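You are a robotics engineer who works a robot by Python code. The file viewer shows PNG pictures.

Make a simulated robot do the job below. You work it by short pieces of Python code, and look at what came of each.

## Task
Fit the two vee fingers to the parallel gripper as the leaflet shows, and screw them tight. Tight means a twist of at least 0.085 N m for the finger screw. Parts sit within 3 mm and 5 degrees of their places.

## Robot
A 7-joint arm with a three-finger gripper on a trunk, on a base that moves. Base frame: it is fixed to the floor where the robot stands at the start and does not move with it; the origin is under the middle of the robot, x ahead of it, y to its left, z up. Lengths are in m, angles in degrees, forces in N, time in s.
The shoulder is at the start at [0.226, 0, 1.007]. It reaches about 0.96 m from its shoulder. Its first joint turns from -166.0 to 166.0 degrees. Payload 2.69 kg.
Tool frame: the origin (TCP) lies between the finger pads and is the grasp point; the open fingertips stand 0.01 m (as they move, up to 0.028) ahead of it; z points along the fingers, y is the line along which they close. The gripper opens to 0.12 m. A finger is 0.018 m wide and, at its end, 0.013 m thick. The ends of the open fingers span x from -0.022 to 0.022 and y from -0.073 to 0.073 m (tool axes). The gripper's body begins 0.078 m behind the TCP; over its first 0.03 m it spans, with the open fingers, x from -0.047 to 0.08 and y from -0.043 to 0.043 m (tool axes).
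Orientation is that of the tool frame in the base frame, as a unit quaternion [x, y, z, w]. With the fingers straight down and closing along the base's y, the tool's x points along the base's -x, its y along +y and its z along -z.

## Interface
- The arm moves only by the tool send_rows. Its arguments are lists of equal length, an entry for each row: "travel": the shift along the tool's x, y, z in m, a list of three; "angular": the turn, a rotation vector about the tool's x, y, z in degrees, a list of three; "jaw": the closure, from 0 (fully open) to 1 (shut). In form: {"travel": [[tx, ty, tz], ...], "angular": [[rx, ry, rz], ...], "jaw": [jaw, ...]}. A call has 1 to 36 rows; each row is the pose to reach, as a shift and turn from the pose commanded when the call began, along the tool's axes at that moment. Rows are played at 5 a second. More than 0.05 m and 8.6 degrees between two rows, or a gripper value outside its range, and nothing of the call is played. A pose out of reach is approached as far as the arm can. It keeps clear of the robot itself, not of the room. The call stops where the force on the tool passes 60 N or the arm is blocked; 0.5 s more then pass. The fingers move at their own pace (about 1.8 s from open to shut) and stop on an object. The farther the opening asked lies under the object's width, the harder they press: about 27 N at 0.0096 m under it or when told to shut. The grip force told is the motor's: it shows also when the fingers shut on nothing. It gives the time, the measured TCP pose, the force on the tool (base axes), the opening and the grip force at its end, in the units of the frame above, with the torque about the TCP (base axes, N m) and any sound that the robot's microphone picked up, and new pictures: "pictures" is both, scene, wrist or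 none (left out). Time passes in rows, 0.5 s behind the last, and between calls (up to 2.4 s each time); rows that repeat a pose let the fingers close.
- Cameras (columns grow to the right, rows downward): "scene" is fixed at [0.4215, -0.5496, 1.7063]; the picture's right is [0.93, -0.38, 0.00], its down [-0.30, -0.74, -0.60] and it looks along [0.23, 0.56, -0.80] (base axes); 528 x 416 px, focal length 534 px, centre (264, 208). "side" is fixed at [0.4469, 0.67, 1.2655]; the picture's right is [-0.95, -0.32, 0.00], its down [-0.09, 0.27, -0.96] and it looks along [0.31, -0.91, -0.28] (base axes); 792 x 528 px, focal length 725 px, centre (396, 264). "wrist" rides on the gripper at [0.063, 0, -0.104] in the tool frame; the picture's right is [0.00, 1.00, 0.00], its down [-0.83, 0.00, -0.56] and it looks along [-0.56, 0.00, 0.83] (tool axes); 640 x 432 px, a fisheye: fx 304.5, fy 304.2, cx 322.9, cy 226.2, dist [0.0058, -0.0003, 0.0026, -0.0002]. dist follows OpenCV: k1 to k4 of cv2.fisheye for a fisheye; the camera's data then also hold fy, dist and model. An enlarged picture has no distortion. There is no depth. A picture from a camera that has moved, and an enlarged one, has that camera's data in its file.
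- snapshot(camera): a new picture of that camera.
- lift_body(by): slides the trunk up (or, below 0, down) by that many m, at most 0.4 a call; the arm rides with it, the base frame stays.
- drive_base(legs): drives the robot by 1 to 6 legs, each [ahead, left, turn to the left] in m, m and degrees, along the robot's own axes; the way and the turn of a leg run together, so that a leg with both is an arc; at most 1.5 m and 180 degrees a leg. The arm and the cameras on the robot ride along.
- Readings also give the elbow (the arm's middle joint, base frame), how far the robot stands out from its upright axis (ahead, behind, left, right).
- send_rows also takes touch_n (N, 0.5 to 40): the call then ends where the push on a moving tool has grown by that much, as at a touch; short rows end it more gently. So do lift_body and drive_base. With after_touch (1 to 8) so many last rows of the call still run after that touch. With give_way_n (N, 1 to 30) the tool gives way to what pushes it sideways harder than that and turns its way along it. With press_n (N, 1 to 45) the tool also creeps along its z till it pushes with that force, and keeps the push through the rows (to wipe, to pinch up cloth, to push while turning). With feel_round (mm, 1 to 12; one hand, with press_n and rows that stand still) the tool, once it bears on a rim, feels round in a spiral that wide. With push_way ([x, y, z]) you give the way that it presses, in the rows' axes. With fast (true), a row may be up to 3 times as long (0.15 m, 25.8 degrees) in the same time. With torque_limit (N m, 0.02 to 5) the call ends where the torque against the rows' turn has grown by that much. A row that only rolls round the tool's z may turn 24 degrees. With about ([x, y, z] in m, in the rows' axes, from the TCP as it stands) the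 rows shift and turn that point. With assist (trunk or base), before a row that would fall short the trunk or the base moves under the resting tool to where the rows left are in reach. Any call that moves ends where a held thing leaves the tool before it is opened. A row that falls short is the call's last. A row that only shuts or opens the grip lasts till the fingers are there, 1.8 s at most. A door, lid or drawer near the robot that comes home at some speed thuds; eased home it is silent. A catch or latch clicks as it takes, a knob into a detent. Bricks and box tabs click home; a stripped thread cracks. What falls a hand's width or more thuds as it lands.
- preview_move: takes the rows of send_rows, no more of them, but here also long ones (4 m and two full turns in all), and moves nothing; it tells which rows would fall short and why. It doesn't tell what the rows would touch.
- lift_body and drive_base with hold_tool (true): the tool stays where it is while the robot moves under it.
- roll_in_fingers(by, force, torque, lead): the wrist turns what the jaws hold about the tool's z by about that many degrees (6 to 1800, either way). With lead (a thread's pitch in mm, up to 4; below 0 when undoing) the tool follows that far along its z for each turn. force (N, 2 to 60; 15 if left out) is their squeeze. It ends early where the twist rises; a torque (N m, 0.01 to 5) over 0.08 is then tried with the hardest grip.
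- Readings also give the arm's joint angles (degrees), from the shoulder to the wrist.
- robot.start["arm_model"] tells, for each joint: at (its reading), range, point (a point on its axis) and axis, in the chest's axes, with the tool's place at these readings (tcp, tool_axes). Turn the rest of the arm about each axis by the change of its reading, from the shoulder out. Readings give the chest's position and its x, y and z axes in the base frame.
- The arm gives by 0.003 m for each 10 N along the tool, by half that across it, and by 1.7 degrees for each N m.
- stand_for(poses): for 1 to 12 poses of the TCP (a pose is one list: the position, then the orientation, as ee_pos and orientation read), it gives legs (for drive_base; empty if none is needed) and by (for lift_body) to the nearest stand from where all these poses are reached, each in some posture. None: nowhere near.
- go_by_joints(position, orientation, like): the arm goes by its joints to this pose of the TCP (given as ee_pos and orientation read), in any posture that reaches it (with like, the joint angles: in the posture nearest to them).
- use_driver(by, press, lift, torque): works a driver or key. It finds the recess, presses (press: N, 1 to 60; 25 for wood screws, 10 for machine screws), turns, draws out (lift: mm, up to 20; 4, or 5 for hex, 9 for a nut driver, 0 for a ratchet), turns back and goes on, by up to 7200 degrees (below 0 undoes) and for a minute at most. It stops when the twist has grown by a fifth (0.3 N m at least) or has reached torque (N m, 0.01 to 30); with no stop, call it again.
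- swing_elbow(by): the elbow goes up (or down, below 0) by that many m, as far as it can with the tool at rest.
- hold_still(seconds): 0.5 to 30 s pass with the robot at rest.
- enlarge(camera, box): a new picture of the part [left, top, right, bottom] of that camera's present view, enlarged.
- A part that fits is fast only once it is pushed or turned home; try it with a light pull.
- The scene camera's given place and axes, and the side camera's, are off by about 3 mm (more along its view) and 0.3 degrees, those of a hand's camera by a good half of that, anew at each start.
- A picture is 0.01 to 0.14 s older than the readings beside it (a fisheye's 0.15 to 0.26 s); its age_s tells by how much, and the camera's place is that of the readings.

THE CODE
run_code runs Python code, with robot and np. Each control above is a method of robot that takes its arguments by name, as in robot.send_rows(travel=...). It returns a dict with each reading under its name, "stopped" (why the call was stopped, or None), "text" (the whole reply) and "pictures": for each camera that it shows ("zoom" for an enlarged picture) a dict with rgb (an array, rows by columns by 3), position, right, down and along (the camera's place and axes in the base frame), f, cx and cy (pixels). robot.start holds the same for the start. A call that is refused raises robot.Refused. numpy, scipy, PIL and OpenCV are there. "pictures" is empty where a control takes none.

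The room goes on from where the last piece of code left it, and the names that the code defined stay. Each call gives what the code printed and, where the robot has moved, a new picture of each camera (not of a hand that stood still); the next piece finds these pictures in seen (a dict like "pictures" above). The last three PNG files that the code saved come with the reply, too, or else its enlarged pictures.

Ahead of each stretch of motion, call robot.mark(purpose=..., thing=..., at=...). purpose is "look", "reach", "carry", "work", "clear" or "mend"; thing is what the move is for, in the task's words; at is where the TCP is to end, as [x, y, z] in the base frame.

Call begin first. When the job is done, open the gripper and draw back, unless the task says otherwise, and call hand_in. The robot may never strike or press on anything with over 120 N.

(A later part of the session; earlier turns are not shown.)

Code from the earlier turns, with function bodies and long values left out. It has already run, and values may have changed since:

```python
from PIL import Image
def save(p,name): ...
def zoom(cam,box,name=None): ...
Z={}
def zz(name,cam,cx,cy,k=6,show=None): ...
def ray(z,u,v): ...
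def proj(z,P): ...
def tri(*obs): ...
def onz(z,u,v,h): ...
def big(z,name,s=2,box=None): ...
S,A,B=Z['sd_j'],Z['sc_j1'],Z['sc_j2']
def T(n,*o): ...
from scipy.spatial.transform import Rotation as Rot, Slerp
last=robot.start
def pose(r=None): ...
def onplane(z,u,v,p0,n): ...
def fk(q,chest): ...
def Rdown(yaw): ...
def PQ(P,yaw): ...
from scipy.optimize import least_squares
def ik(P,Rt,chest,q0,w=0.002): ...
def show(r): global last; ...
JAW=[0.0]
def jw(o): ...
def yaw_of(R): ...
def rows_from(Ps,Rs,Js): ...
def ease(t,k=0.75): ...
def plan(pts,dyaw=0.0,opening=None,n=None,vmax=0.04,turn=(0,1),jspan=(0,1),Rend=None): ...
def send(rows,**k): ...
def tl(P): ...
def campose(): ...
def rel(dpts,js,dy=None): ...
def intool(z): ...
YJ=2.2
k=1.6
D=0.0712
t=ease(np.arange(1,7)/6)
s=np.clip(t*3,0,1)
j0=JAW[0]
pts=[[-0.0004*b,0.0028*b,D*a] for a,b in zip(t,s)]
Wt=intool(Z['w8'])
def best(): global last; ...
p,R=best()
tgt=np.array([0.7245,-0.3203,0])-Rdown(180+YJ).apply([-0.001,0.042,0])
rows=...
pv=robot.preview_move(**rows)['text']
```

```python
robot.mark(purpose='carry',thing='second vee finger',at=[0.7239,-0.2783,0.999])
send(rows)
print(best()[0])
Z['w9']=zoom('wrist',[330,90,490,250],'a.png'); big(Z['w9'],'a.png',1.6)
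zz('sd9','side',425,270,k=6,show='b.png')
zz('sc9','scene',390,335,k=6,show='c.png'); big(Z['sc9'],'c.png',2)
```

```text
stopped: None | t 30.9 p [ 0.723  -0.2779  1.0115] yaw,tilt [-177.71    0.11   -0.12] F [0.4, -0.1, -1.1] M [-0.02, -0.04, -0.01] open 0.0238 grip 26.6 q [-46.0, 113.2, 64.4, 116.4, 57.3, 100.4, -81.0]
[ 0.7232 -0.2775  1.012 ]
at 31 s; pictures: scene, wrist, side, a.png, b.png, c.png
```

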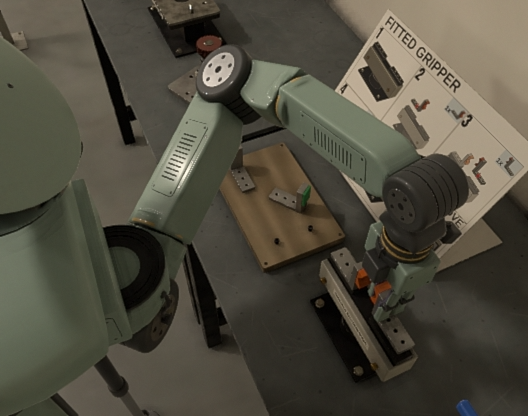

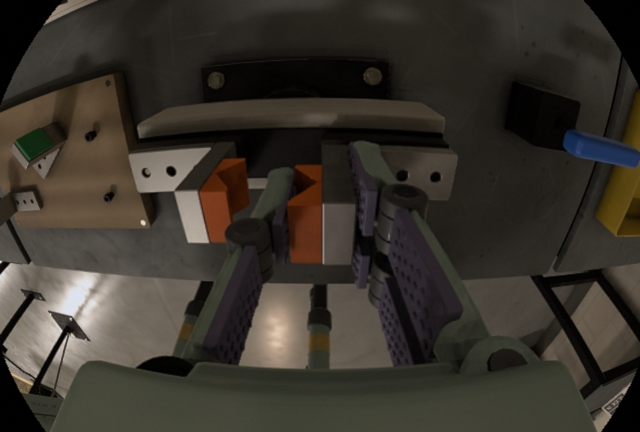

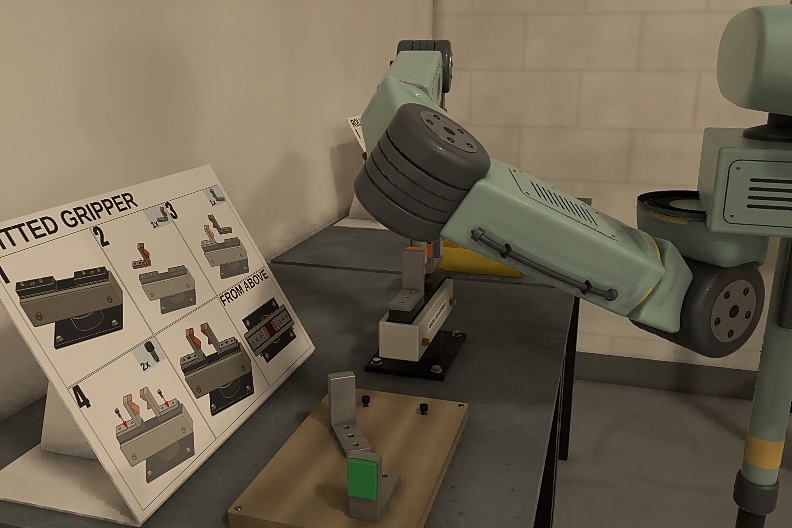

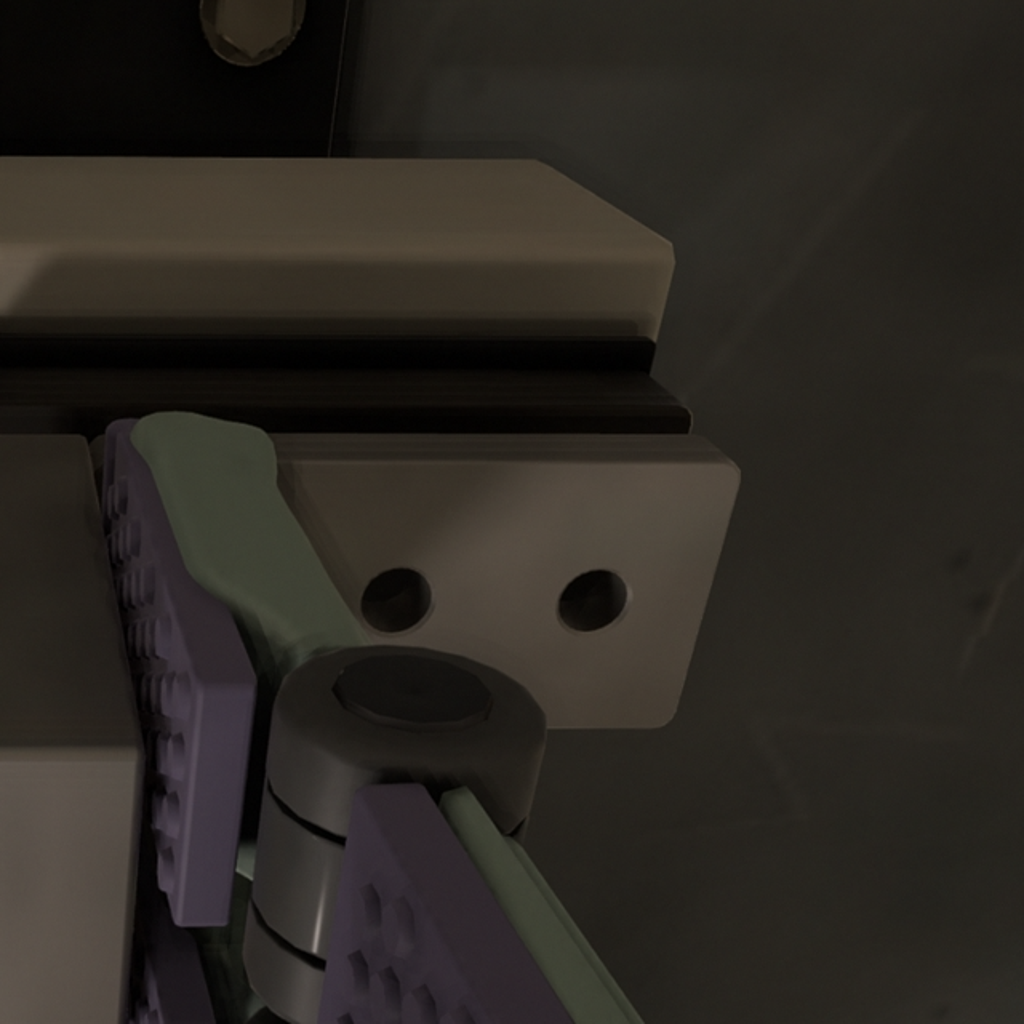

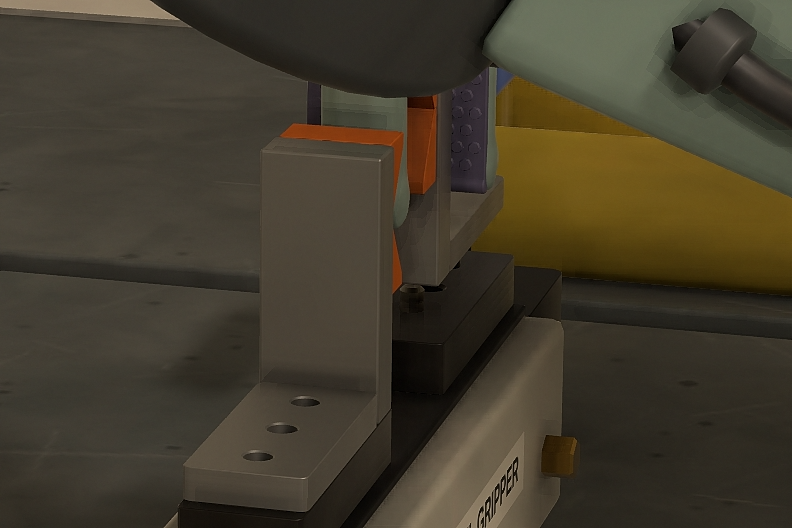

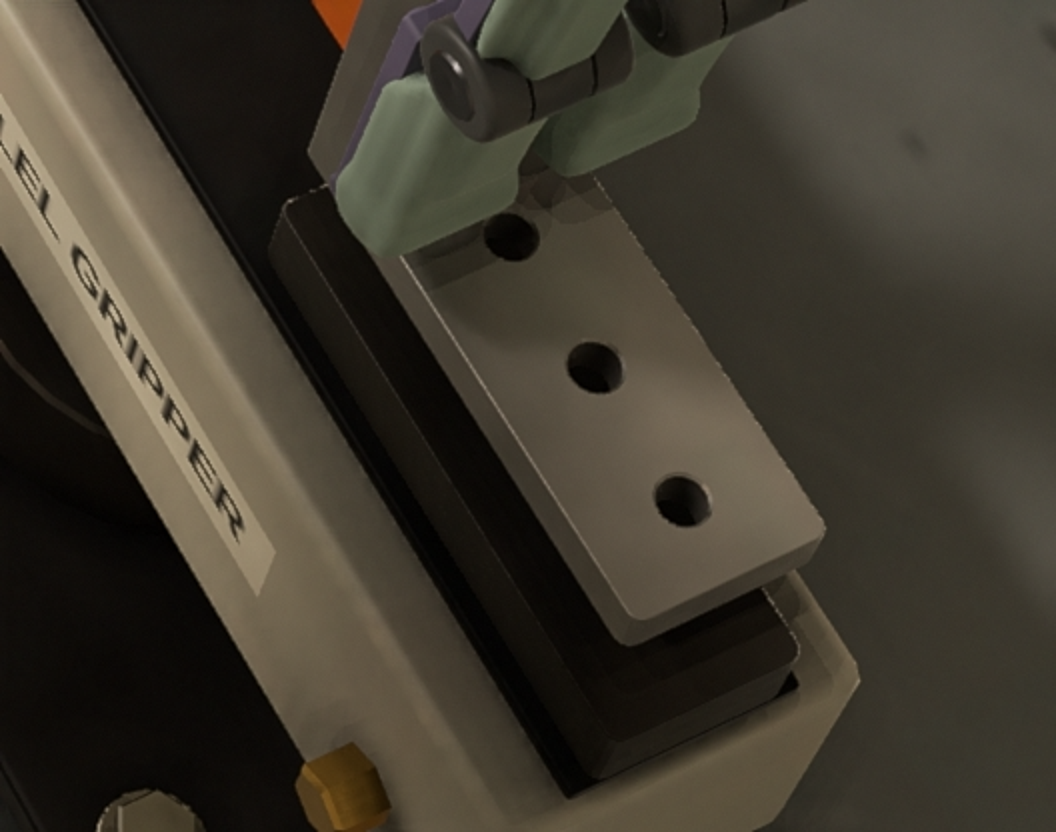

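```python
C,S=Z['sc9'],Z['sd9']; Wt=intool(Z['w9'])
T('upright corner',(S,439,287),(C,306/2,156/2))
ref=np.array([onz(B,259,138.5,0.9552),onz(B,296.5,211.5,0.9496),onz(B,343,270.5,0.955)]); print(ref)
for h in (0.971,0.972,0.973):
    f=np.array([onz(C,u/2,v/2,h) for u,v in [(511,236.5),(595,367),(682.5,500)]]); print(h,'\n',ref-f, np.linalg.norm(f[0]-f[2]))
print('foot',onz(Wt,396.5/k,600/k,0.039),onz(Wt,595/k,600.5/k,0.039),'edge',onz(Wt,320/k,460/k,0.039),onz(Wt,715/k,463/k,0.039))
print('jaw edge',onz(Wt,30/k,405/k,0.0615),onz(Wt,675/k,408/k,0.0615),onz(Wt,693/k,420/k,0.0615),'foot end',onz(Wt,738/k,490/k,0.039))
Z['w9b']=zoom('wrist',[120,120,240,220],'a.png')
```

```text
upright corner [ 0.7104 -0.2771  0.9636] [0.71, 0.71]
[[ 0.7228 -0.3016  0.9552]
 [ 0.7238 -0.3204  0.9496]
 [ 0.7243 -0.3398  0.955 ]]
0.971 
 [[-0.0022 -0.0023 -0.0158]
 [-0.0019 -0.0021 -0.0214]
 [-0.0023 -0.0025 -0.016 ]] 0.038025726511959214
0.972 
 [[-0.0018 -0.002  -0.0168]
 [-0.0015 -0.0018 -0.0224]
 [-0.0019 -0.0022 -0.017 ]] 0.03797401193761956
0.973 
 [[-0.0014 -0.0016 -0.0178]
 [-0.0011 -0.0015 -0.0234]
 [-0.0015 -0.0019 -0.018 ]] 0.037922297363279976
foot [-0.0008  0.0421  0.039 ] [-0.0007  0.0612  0.039 ] edge [0.013 0.033 0.039] [0.0129 0.0692 0.039 ]
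jaw edge [0.0108 0.0073 0.0615] [0.0109 0.0743 0.0615] [0.0096 0.0765 0.0615] foot end [0.0104 0.072  0.039 ]
at 31 s; pictures: a.png
```

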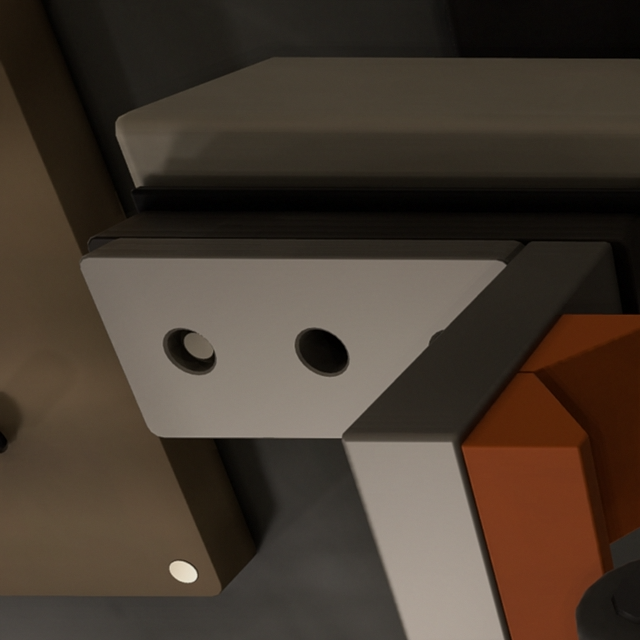

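```python
Wb=intool(Z['w9b']); a,b=onz(Wb,189.5,351.5,0.0526),onz(Wb,322,351.5,0.0526); print(a,b,np.linalg.norm(a-b),b[1]+0.1369)
dx,dy=-0.0021,0.0019
pts=[[dx*.7,dy*.7,0.002],[dx,dy,0.0045],[dx,dy,0.007],[dx,dy,0.009],[dx,dy,0.011],[dx,dy,0.013],[dx,dy,0.0145],[dx,dy,0.0157],[dx,dy,0.017]]
r=send(rel(pts,[JAW[0]]*len(pts)),touch_n=6)
print(best()[0])
Z['w10']=zoom('wrist',[330,90,490,250],'a.png'); big(Z['w10'],'a.png',1.6)
zz('sd10','side',425,270,k=6,show='b.png')
zz('sc10','scene',390,335,k=6,show='c.png'); big(Z['sc10'],'c.png',2)
```

```text
[-0.0026 -0.1098  0.0526] [-0.0025 -0.091   0.0526] 0.01875527249302532 0.04589268231509175
time_s: 33.5 stopped: stopped in row 9: the force on the tool changed by as much as was asked; the commanded pose now lies on the row's line, as far along as the tool got | t 33.5 p [ 0.7209 -0.2798  0.9974] yaw,tilt [-177.71    0.11   -0.12] F [1.1, 0.0, -0.6] M [0.02, 0.02, 0.03] open 0.0238 grip 27.0 q [-45.7, 111.8, 65.4, 118.1, 58.8, 99.5, -82.1]
[ 0.7213 -0.2792  0.9976]
at 34 s; pictures: scene, wrist, side, a.png, b.png, c.png
```

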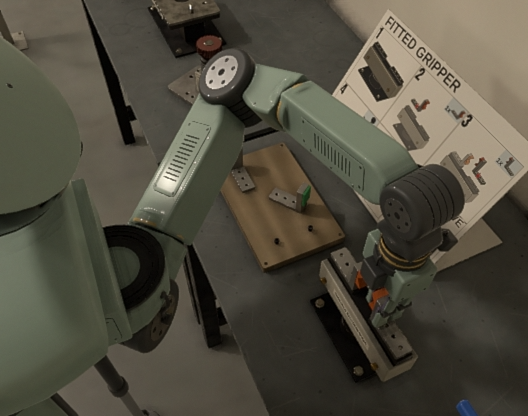

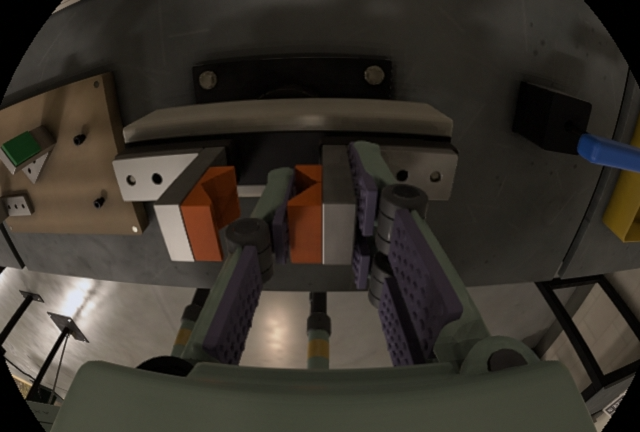

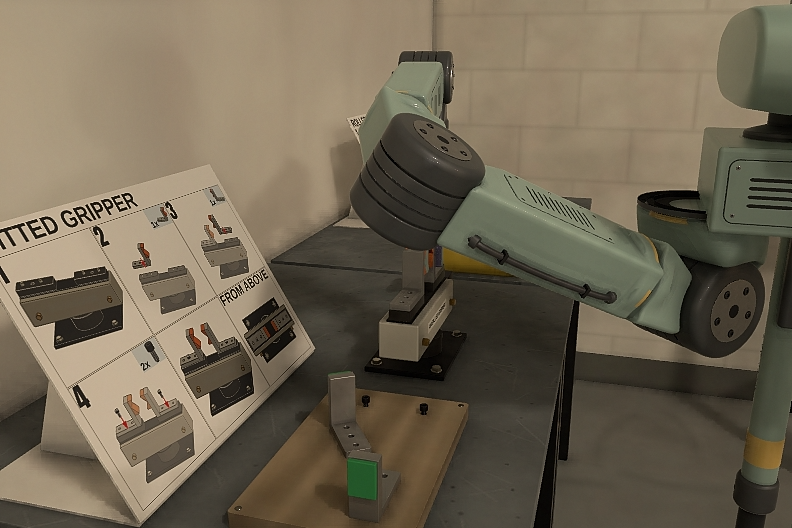

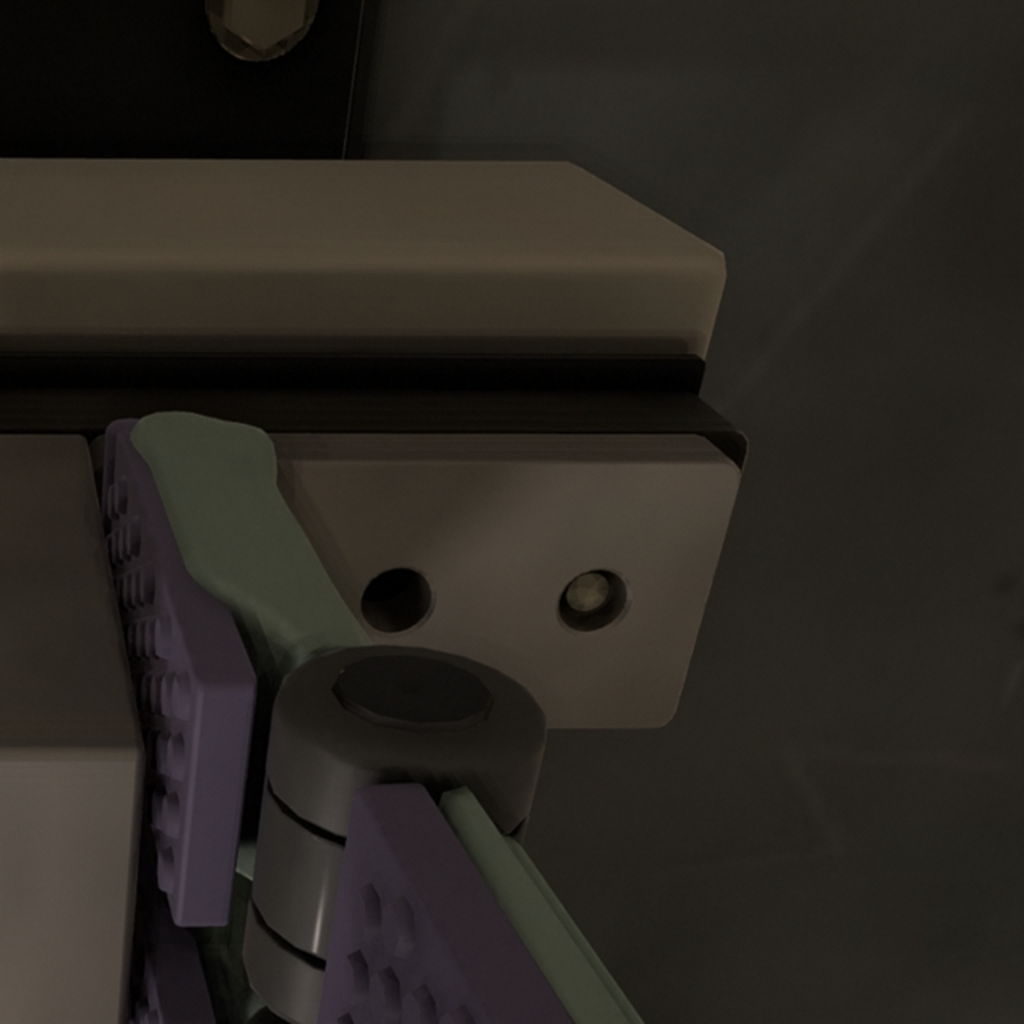

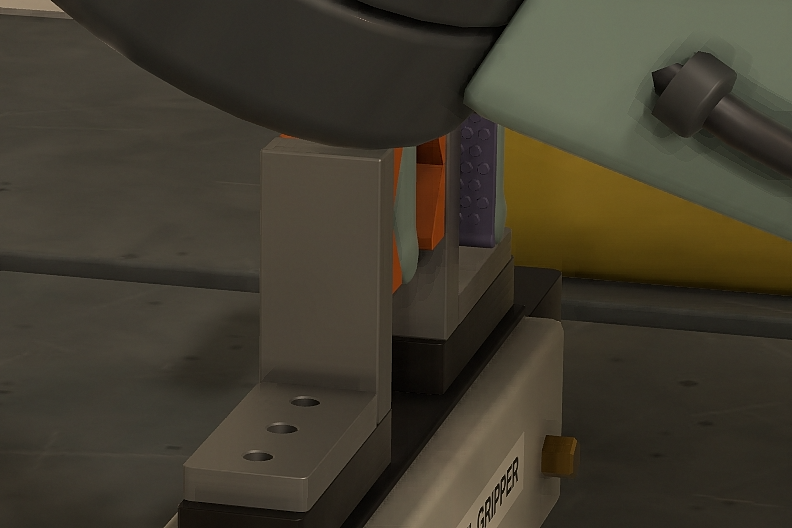

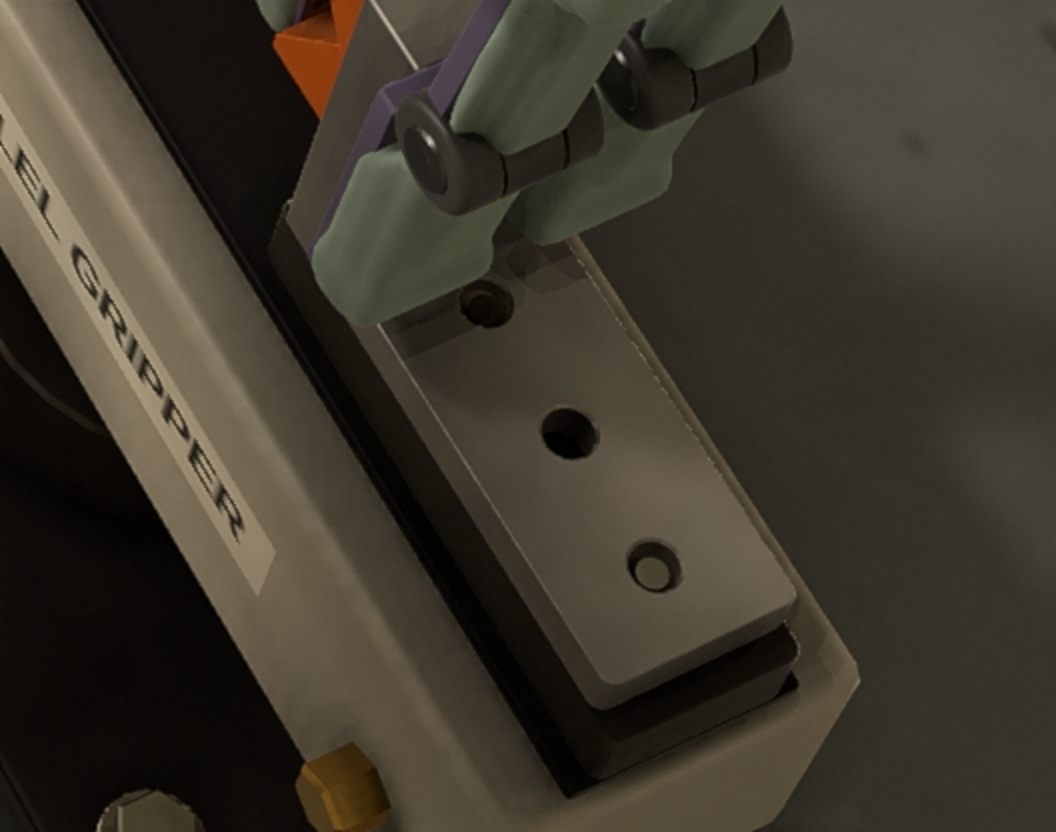

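```python
robot.mark(purpose='clear',thing='second vee finger',at=[0.7213,-0.2792,1.054])
t=ease(np.arange(1,4)/3,0.4)
send(rel([[0,0,0]]+[[0,0,-0.056*a] for a in t],[jw(0.034)]*4))
p,R=best()
robot.mark(purpose='reach',thing='finger screw',at=[0.7239,-0.046,0.9025])
rows=plan([(0.722,-0.19,1.06),(0.7235,-0.085,1.02),(0.7239,-0.048,0.96),(0.7239,-0.046,0.922)],dyaw=45,opening=0.020,turn=(0,0.8))
pv=robot.preview_move(**rows)['text']; print(pv,len(rows['jaw']))
if 'every row' in pv:
    send(rows)
    print(best()[0])
    Z['w11']=zoom('wrist',[265,110,385,230],'a.png'); big(Z['w11'],'a.png',1.6)
    zz('sd11','side',366,390,k=6,show='b.png')
    zz('sc11','scene',310,222,k=6,show='c.png'); big(Z['sc11'],'c.png',2)
```

```text
stopped: None | t 35.0 p [ 0.7208 -0.2808  1.0552] yaw,tilt [-177.82    0.11   -0.12] F [0.3, -0.9, -0.5] M [0.0, -0.01, -0.01] open 0.0345 grip 0.0 q [-44.9, 115.9, 60.8, 111.7, 54.0, 104.2, -80.5]
every row is in reach 11
 stopped: None | t 37.7 p [ 0.7245 -0.0452  0.9222] yaw,tilt [-132.82   -0.05   -0.11] F [0.2, -0.8, 0.3] M [0.02, -0.01, 0.05] open 0.0198 grip 0.1 q [-82.2, 101.7, 70.8, 125.5, 69.2, 98.3, -94.0]
[ 0.7242 -0.045   0.9224]
at 38 s; pictures: scene, wrist, side, a.png, b.png, c.png
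```

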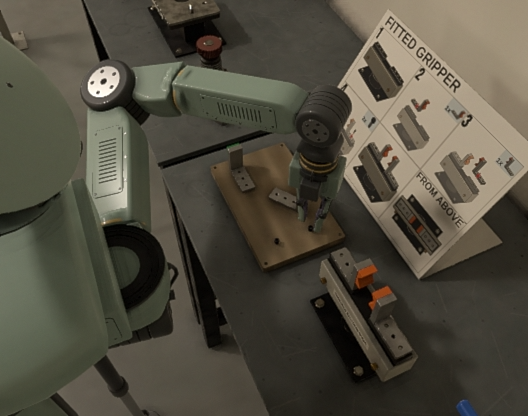

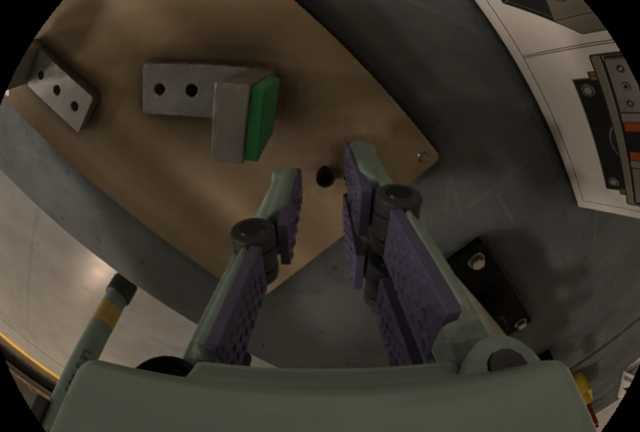

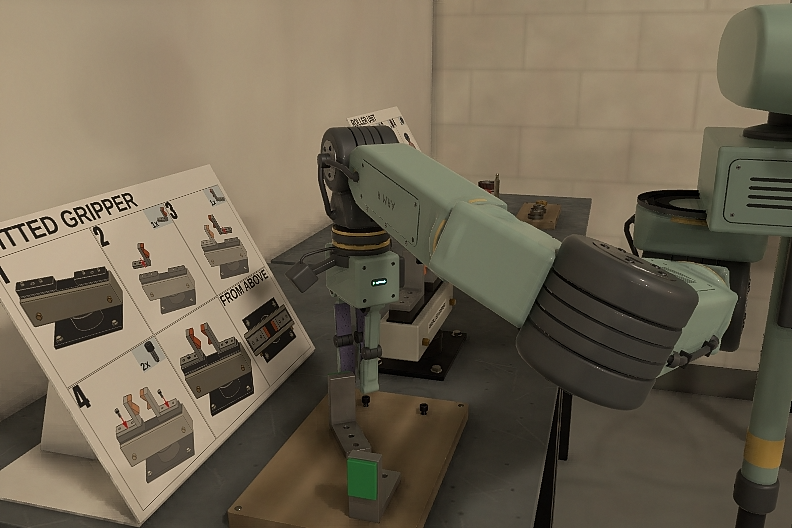

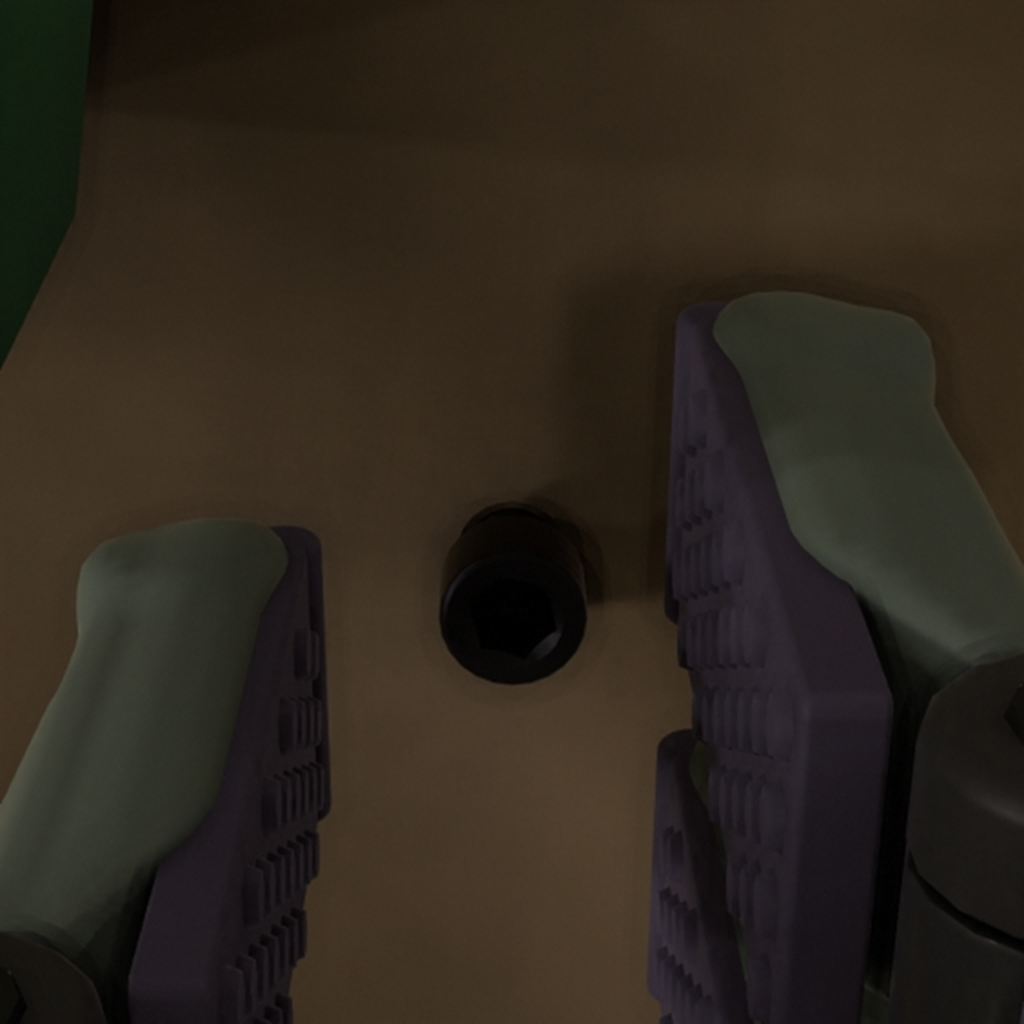

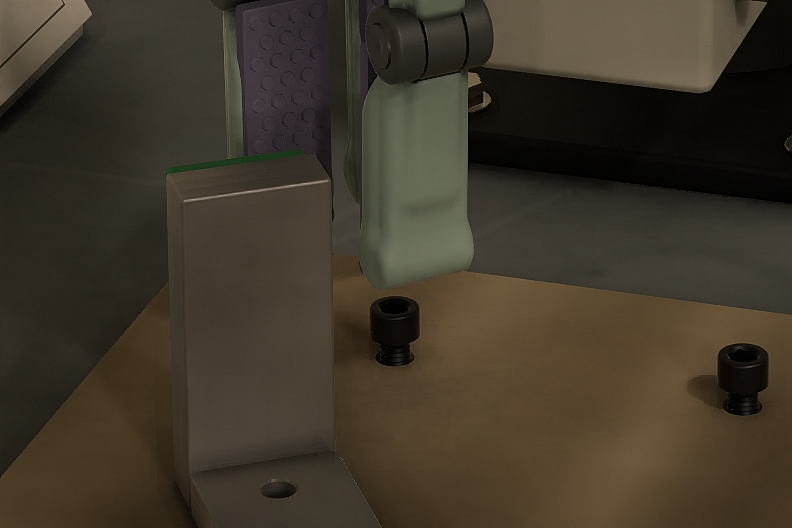

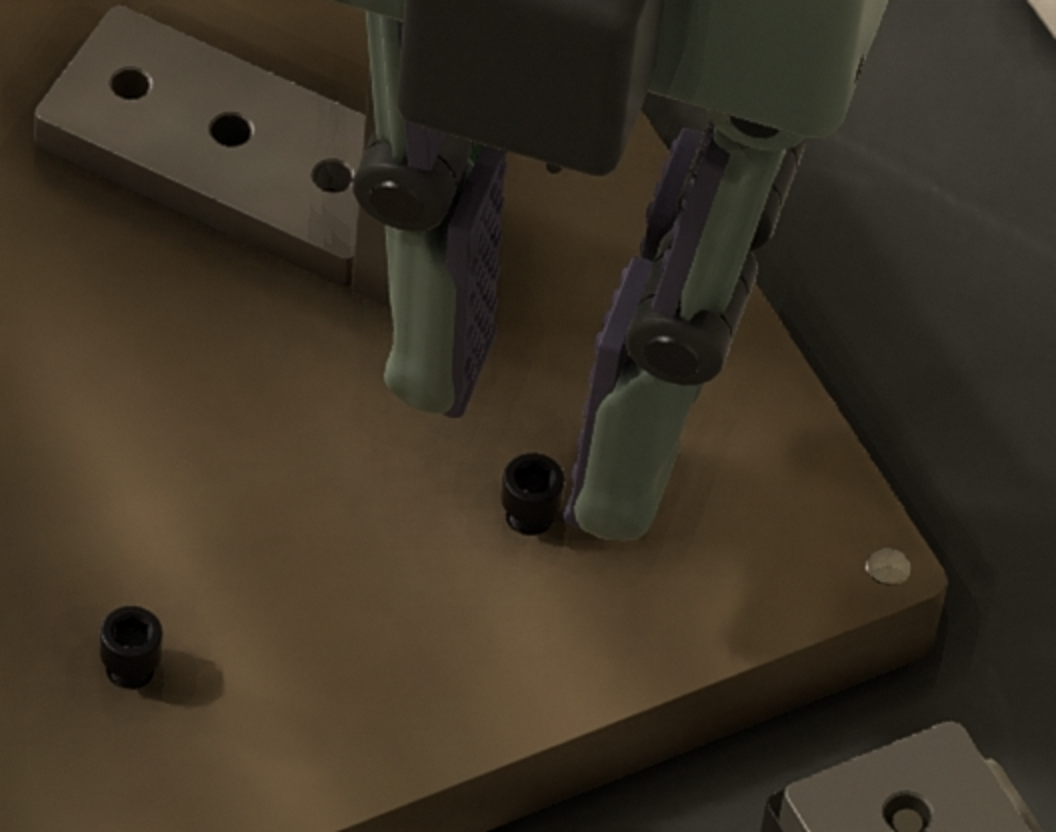

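```python
Wt=intool(Z['w11']); p,R=pose()
def ony(z,u,v,y): return onplane(z,u,v,np.array([0,y,0]),np.array([0,1.,0]))
for h in (0.042,0.043,0.044):
    print(h,onz(Wt,513.5/k,619/k,h),'dia',np.linalg.norm(onz(Wt,440/k,619/k,h)-onz(Wt,587/k,619/k,h)))
for h in (0.027,0.028):
    print(h,'pair near',onz(Wt,677/k,306/k,h),onz(Wt,666/k,622/k,h),'far',onz(Wt,658/k,735/k,h),onz(Wt,647/k,992/k,h),'single',onz(Wt,322/k,529/k,h),onz(Wt,331/k,816/k,h))
S,C=Z['sd11'],Z['sc11']
sp=T('screw top',(S,394.5,306),(C,533/2,478/2)); print(tl(sp))
tp=T('single tip corner (-x, pad)',(S,360,268),(C,462/2,416/2))
im=Image.fromarray(S['rgb'].astype(np.uint8)).resize((1584,1056),Image.BICUBIC)
from PIL import ImageDraw
d=ImageDraw.Draw(im)
for zt,c in ((0.028,'red'),):
    q=proj(S,p+R.apply([[0.009,-0.0099,zt],[-0.009,-0.0099,zt],[-0.009,-0.0229,zt],[0.009,-0.0229,zt],[0.009,-0.0099,zt]]))*2
    d.line([tuple(x) for x in q],fill=c,width=1)
im.crop((600,350,1100,800)).resize((1000,900)).save('a.png')
```

```text
0.042 [-0.0053  0.0018  0.042 ] dia 0.009606546685959514
0.043 [-0.0058  0.0018  0.043 ] dia 0.00967234495093184
0.044 [-0.0063  0.0018  0.044 ] dia 0.009738143215904164
0.027 pair near [0.0203 0.0103 0.027 ] [0.0015 0.0105 0.027 ] far [-0.0059  0.0104  0.027 ] [-0.0246  0.0105  0.027 ] single [ 0.0073 -0.0095  0.027 ] [-0.0116 -0.0095  0.027 ]
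0.028 pair near [0.02   0.0104 0.028 ] [0.0011 0.0106 0.028 ] far [-0.0064  0.0105  0.028 ] [-0.0253  0.0106  0.028 ] single [ 0.0068 -0.0095  0.028 ] [-0.0122 -0.0096  0.028 ]
screw top [ 0.7238 -0.046   0.8795] [0.87, 0.87]
[-0.001   0.0003  0.0429]
single tip corner (-x, pad) [ 0.7209 -0.0351  0.8902] [6.8, 6.8]
at 38 s; pictures: a.png
```

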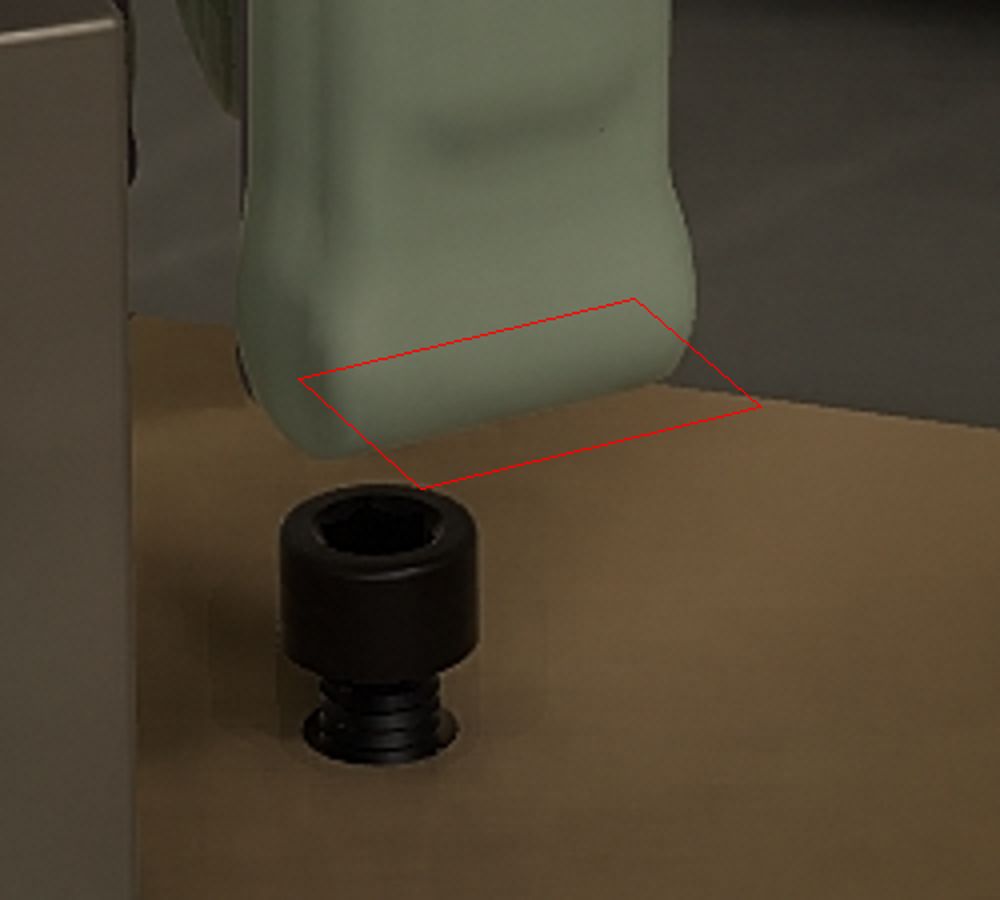

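```python
def f(o):
    return np.r_[proj(C,p+o+R.apply([-0.0087,-0.0099,0.028]))-[463/2,417/2],proj(C,p+o+R.apply([-0.0217,0.0099,0.028]))-[566/2,523/2],proj(S,p+o+R.apply([0.0087,-0.0099,0.028]))-[359.5,274]]
s=least_squares(f,np.zeros(3)); print(s.x,s.fun)
print('screw in true tool',R.inv().apply(sp-p-s.x))
```

```text
[0.0018 0.0033 0.0002] [ 2.4364  0.6789 -0.7801 -1.971   1.1617  0.5373]
screw in true tool [-0.0046  0.0012  0.0431]
at 38 s; pictures: none, as the robot has not moved
```

```python
j0=JAW[0]
pts=[[-0.002,0,0.004],[-0.0039,0.0001,0.011],[-0.0039,0.0001,0.017],[-0.0039,0.0001,0.0203]]
send(rel(pts+[pts[-1]]*2,[j0,j0,j0,j0,jw(0.002),jw(0.002)]))
print(best()[0])
Z['w12']=zoom('wrist',[265,130,385,250],'a.png'); big(Z['w12'],'a.png',1.6)
zz('sd12','side',366,400,k=6,show='b.png')
zz('sc12','scene',310,222,k=6,show='c.png'); big(Z['sc12'],'c.png',2)
```

```text
stopped: None | t 39.7 p [ 0.7226 -0.0477  0.9018] yaw,tilt [-132.71   -0.07    0.41] F [0.4, 0.6, 0.3] M [0.02, -0.02, 0.01] open 0.0053 grip 25.7 q [-82.3, 100.6, 73.2, 127.4, 71.5, 96.6, -95.0]
[ 0.7227 -0.0472  0.9024]
at 40 s; pictures: scene, wrist, side, a.png, b.png, c.png
```

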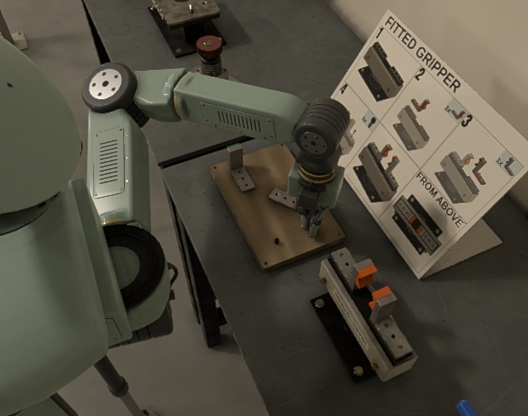

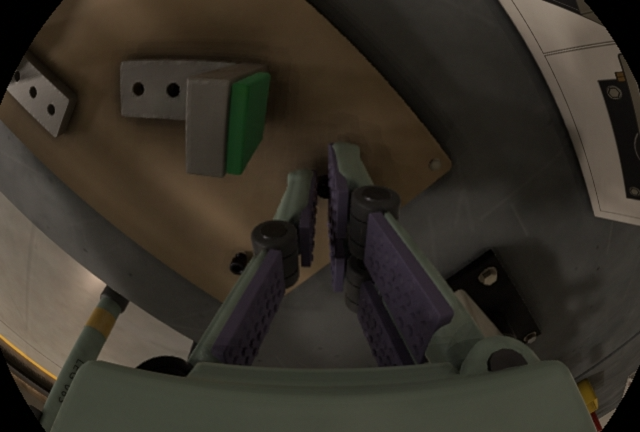

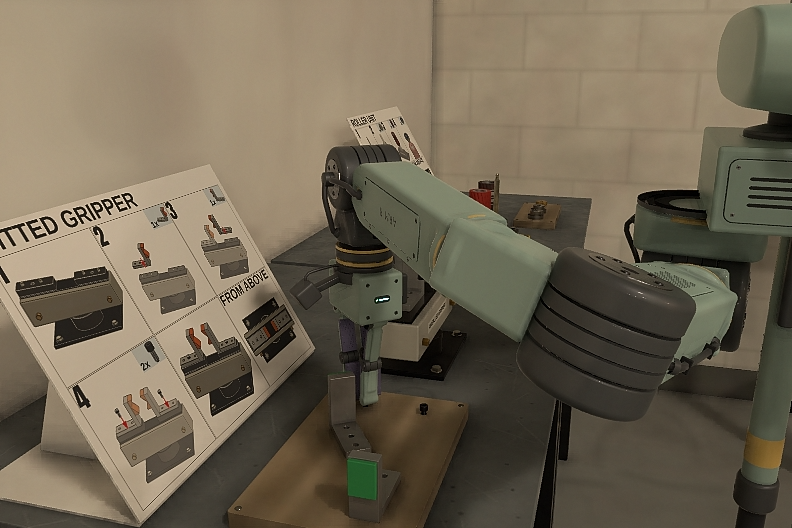

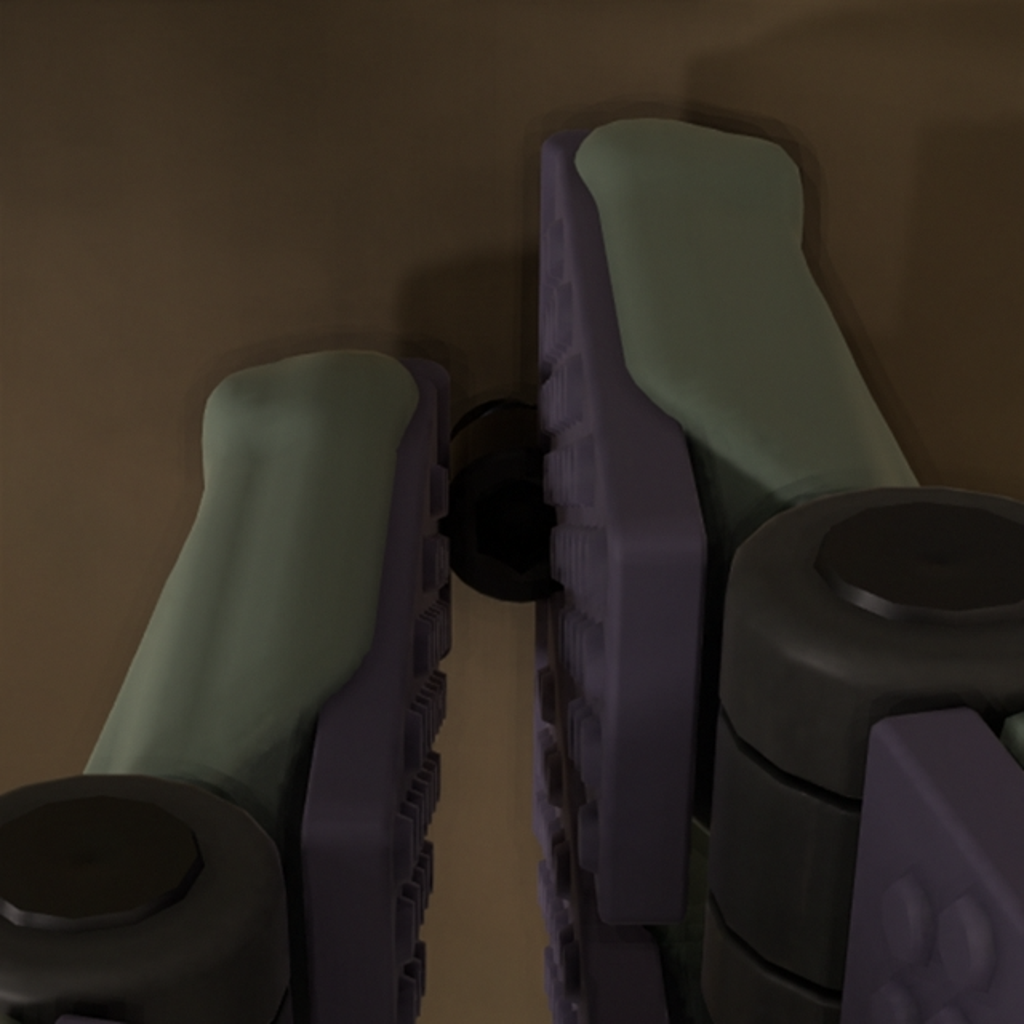

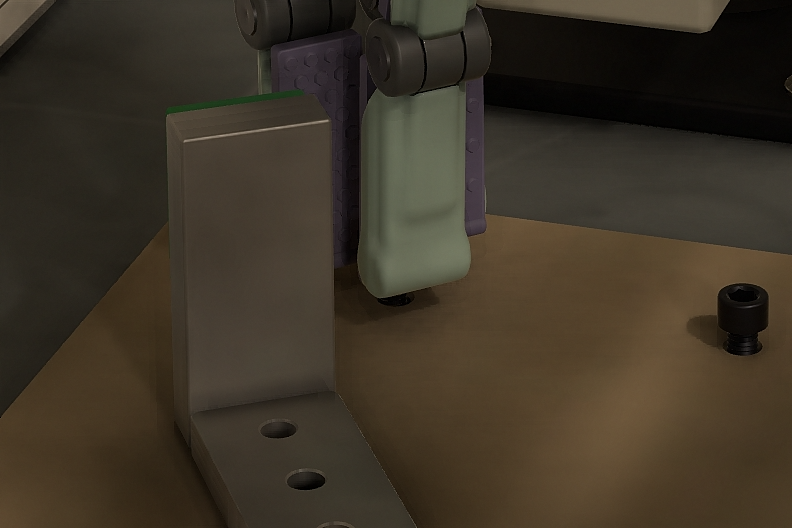

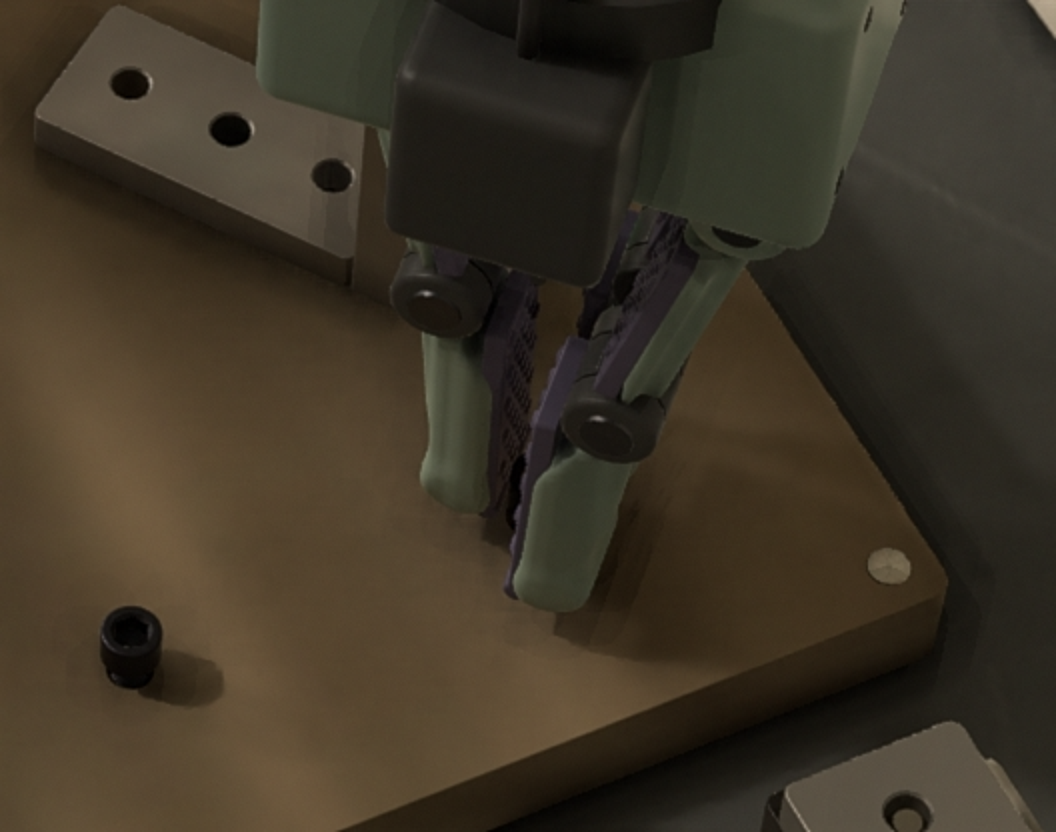

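```python
Wt=intool(Z['w12']); print('head',onz(Wt,520/k,523/k,0.0228))
p,R=pose()
robot.mark(purpose='carry',thing='finger screw',at=[0.7221,-0.3195,1.0])
tgt=np.array([0.7221,-0.3195,1.02])
rows=plan([p+[0,0,0.03],p+[0,-0.008,0.08],(0.7225,-0.14,1.068),(0.722,-0.23,1.08),(0.7221,-0.308,1.07),(0.7221,-0.3195,1.045),tgt],dyaw=0,n=20)
pv=robot.preview_move(**rows)['text']; print(pv); print(np.array([p+R.apply(x) for x in rows['travel']]))
if 'every row' in pv:
    send(rows)
    print(best()[0])
    Z['w13']=zoom('wrist',[265,100,385,220],'a.png'); big(Z['w13'],'a.png',1.6)
    zz('sd13','side',425,260,k=6,show='b.png')
    zz('sc13','scene',392,330,k=6,show='c.png'); big(Z['sc13'],'c.png',2)
```

```text
head [-0.0013  0.0019  0.0228]
every row is in reach
[[ 0.7227 -0.0472  0.9101]
 [ 0.7227 -0.0472  0.9221]
 [ 0.7227 -0.0473  0.938 ]
 [ 0.7227 -0.0495  0.9572]
 [ 0.7227 -0.0542  0.9788]
 [ 0.7226 -0.0633  1.0015]
 [ 0.7226 -0.0784  1.0233]
 [ 0.7226 -0.0978  1.0433]
 [ 0.7225 -0.1213  1.0602]
 [ 0.7225 -0.1488  1.0701]
 [ 0.7223 -0.1776  1.0756]
 [ 0.7221 -0.2064  1.079 ]
 [ 0.722  -0.2343  1.08  ]
 [ 0.722  -0.2607  1.0787]
 [ 0.7221 -0.2851  1.0759]
 [ 0.7221 -0.3066  1.0706]
 [ 0.7221 -0.3175  1.0554]
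 [ 0.7221 -0.3195  1.0397]
 [ 0.7221 -0.3195  1.0277]
 [ 0.7221 -0.3195  1.02  ]]
 stopped: None | t 44.2 p [ 0.7221 -0.3193  1.0201] yaw,tilt [-132.87    0.1    -0.05] F [-0.4, 0.1, 0.2] M [0.02, -0.02, 0.02] open 0.0053 grip 25.9 q [-38.5, 114.5, 65.7, 112.9, 57.4, 100.6, -130.0]
[ 0.7212 -0.3194  1.0207]
at 44 s; pictures: scene, wrist, side, a.png, b.png, c.png
```

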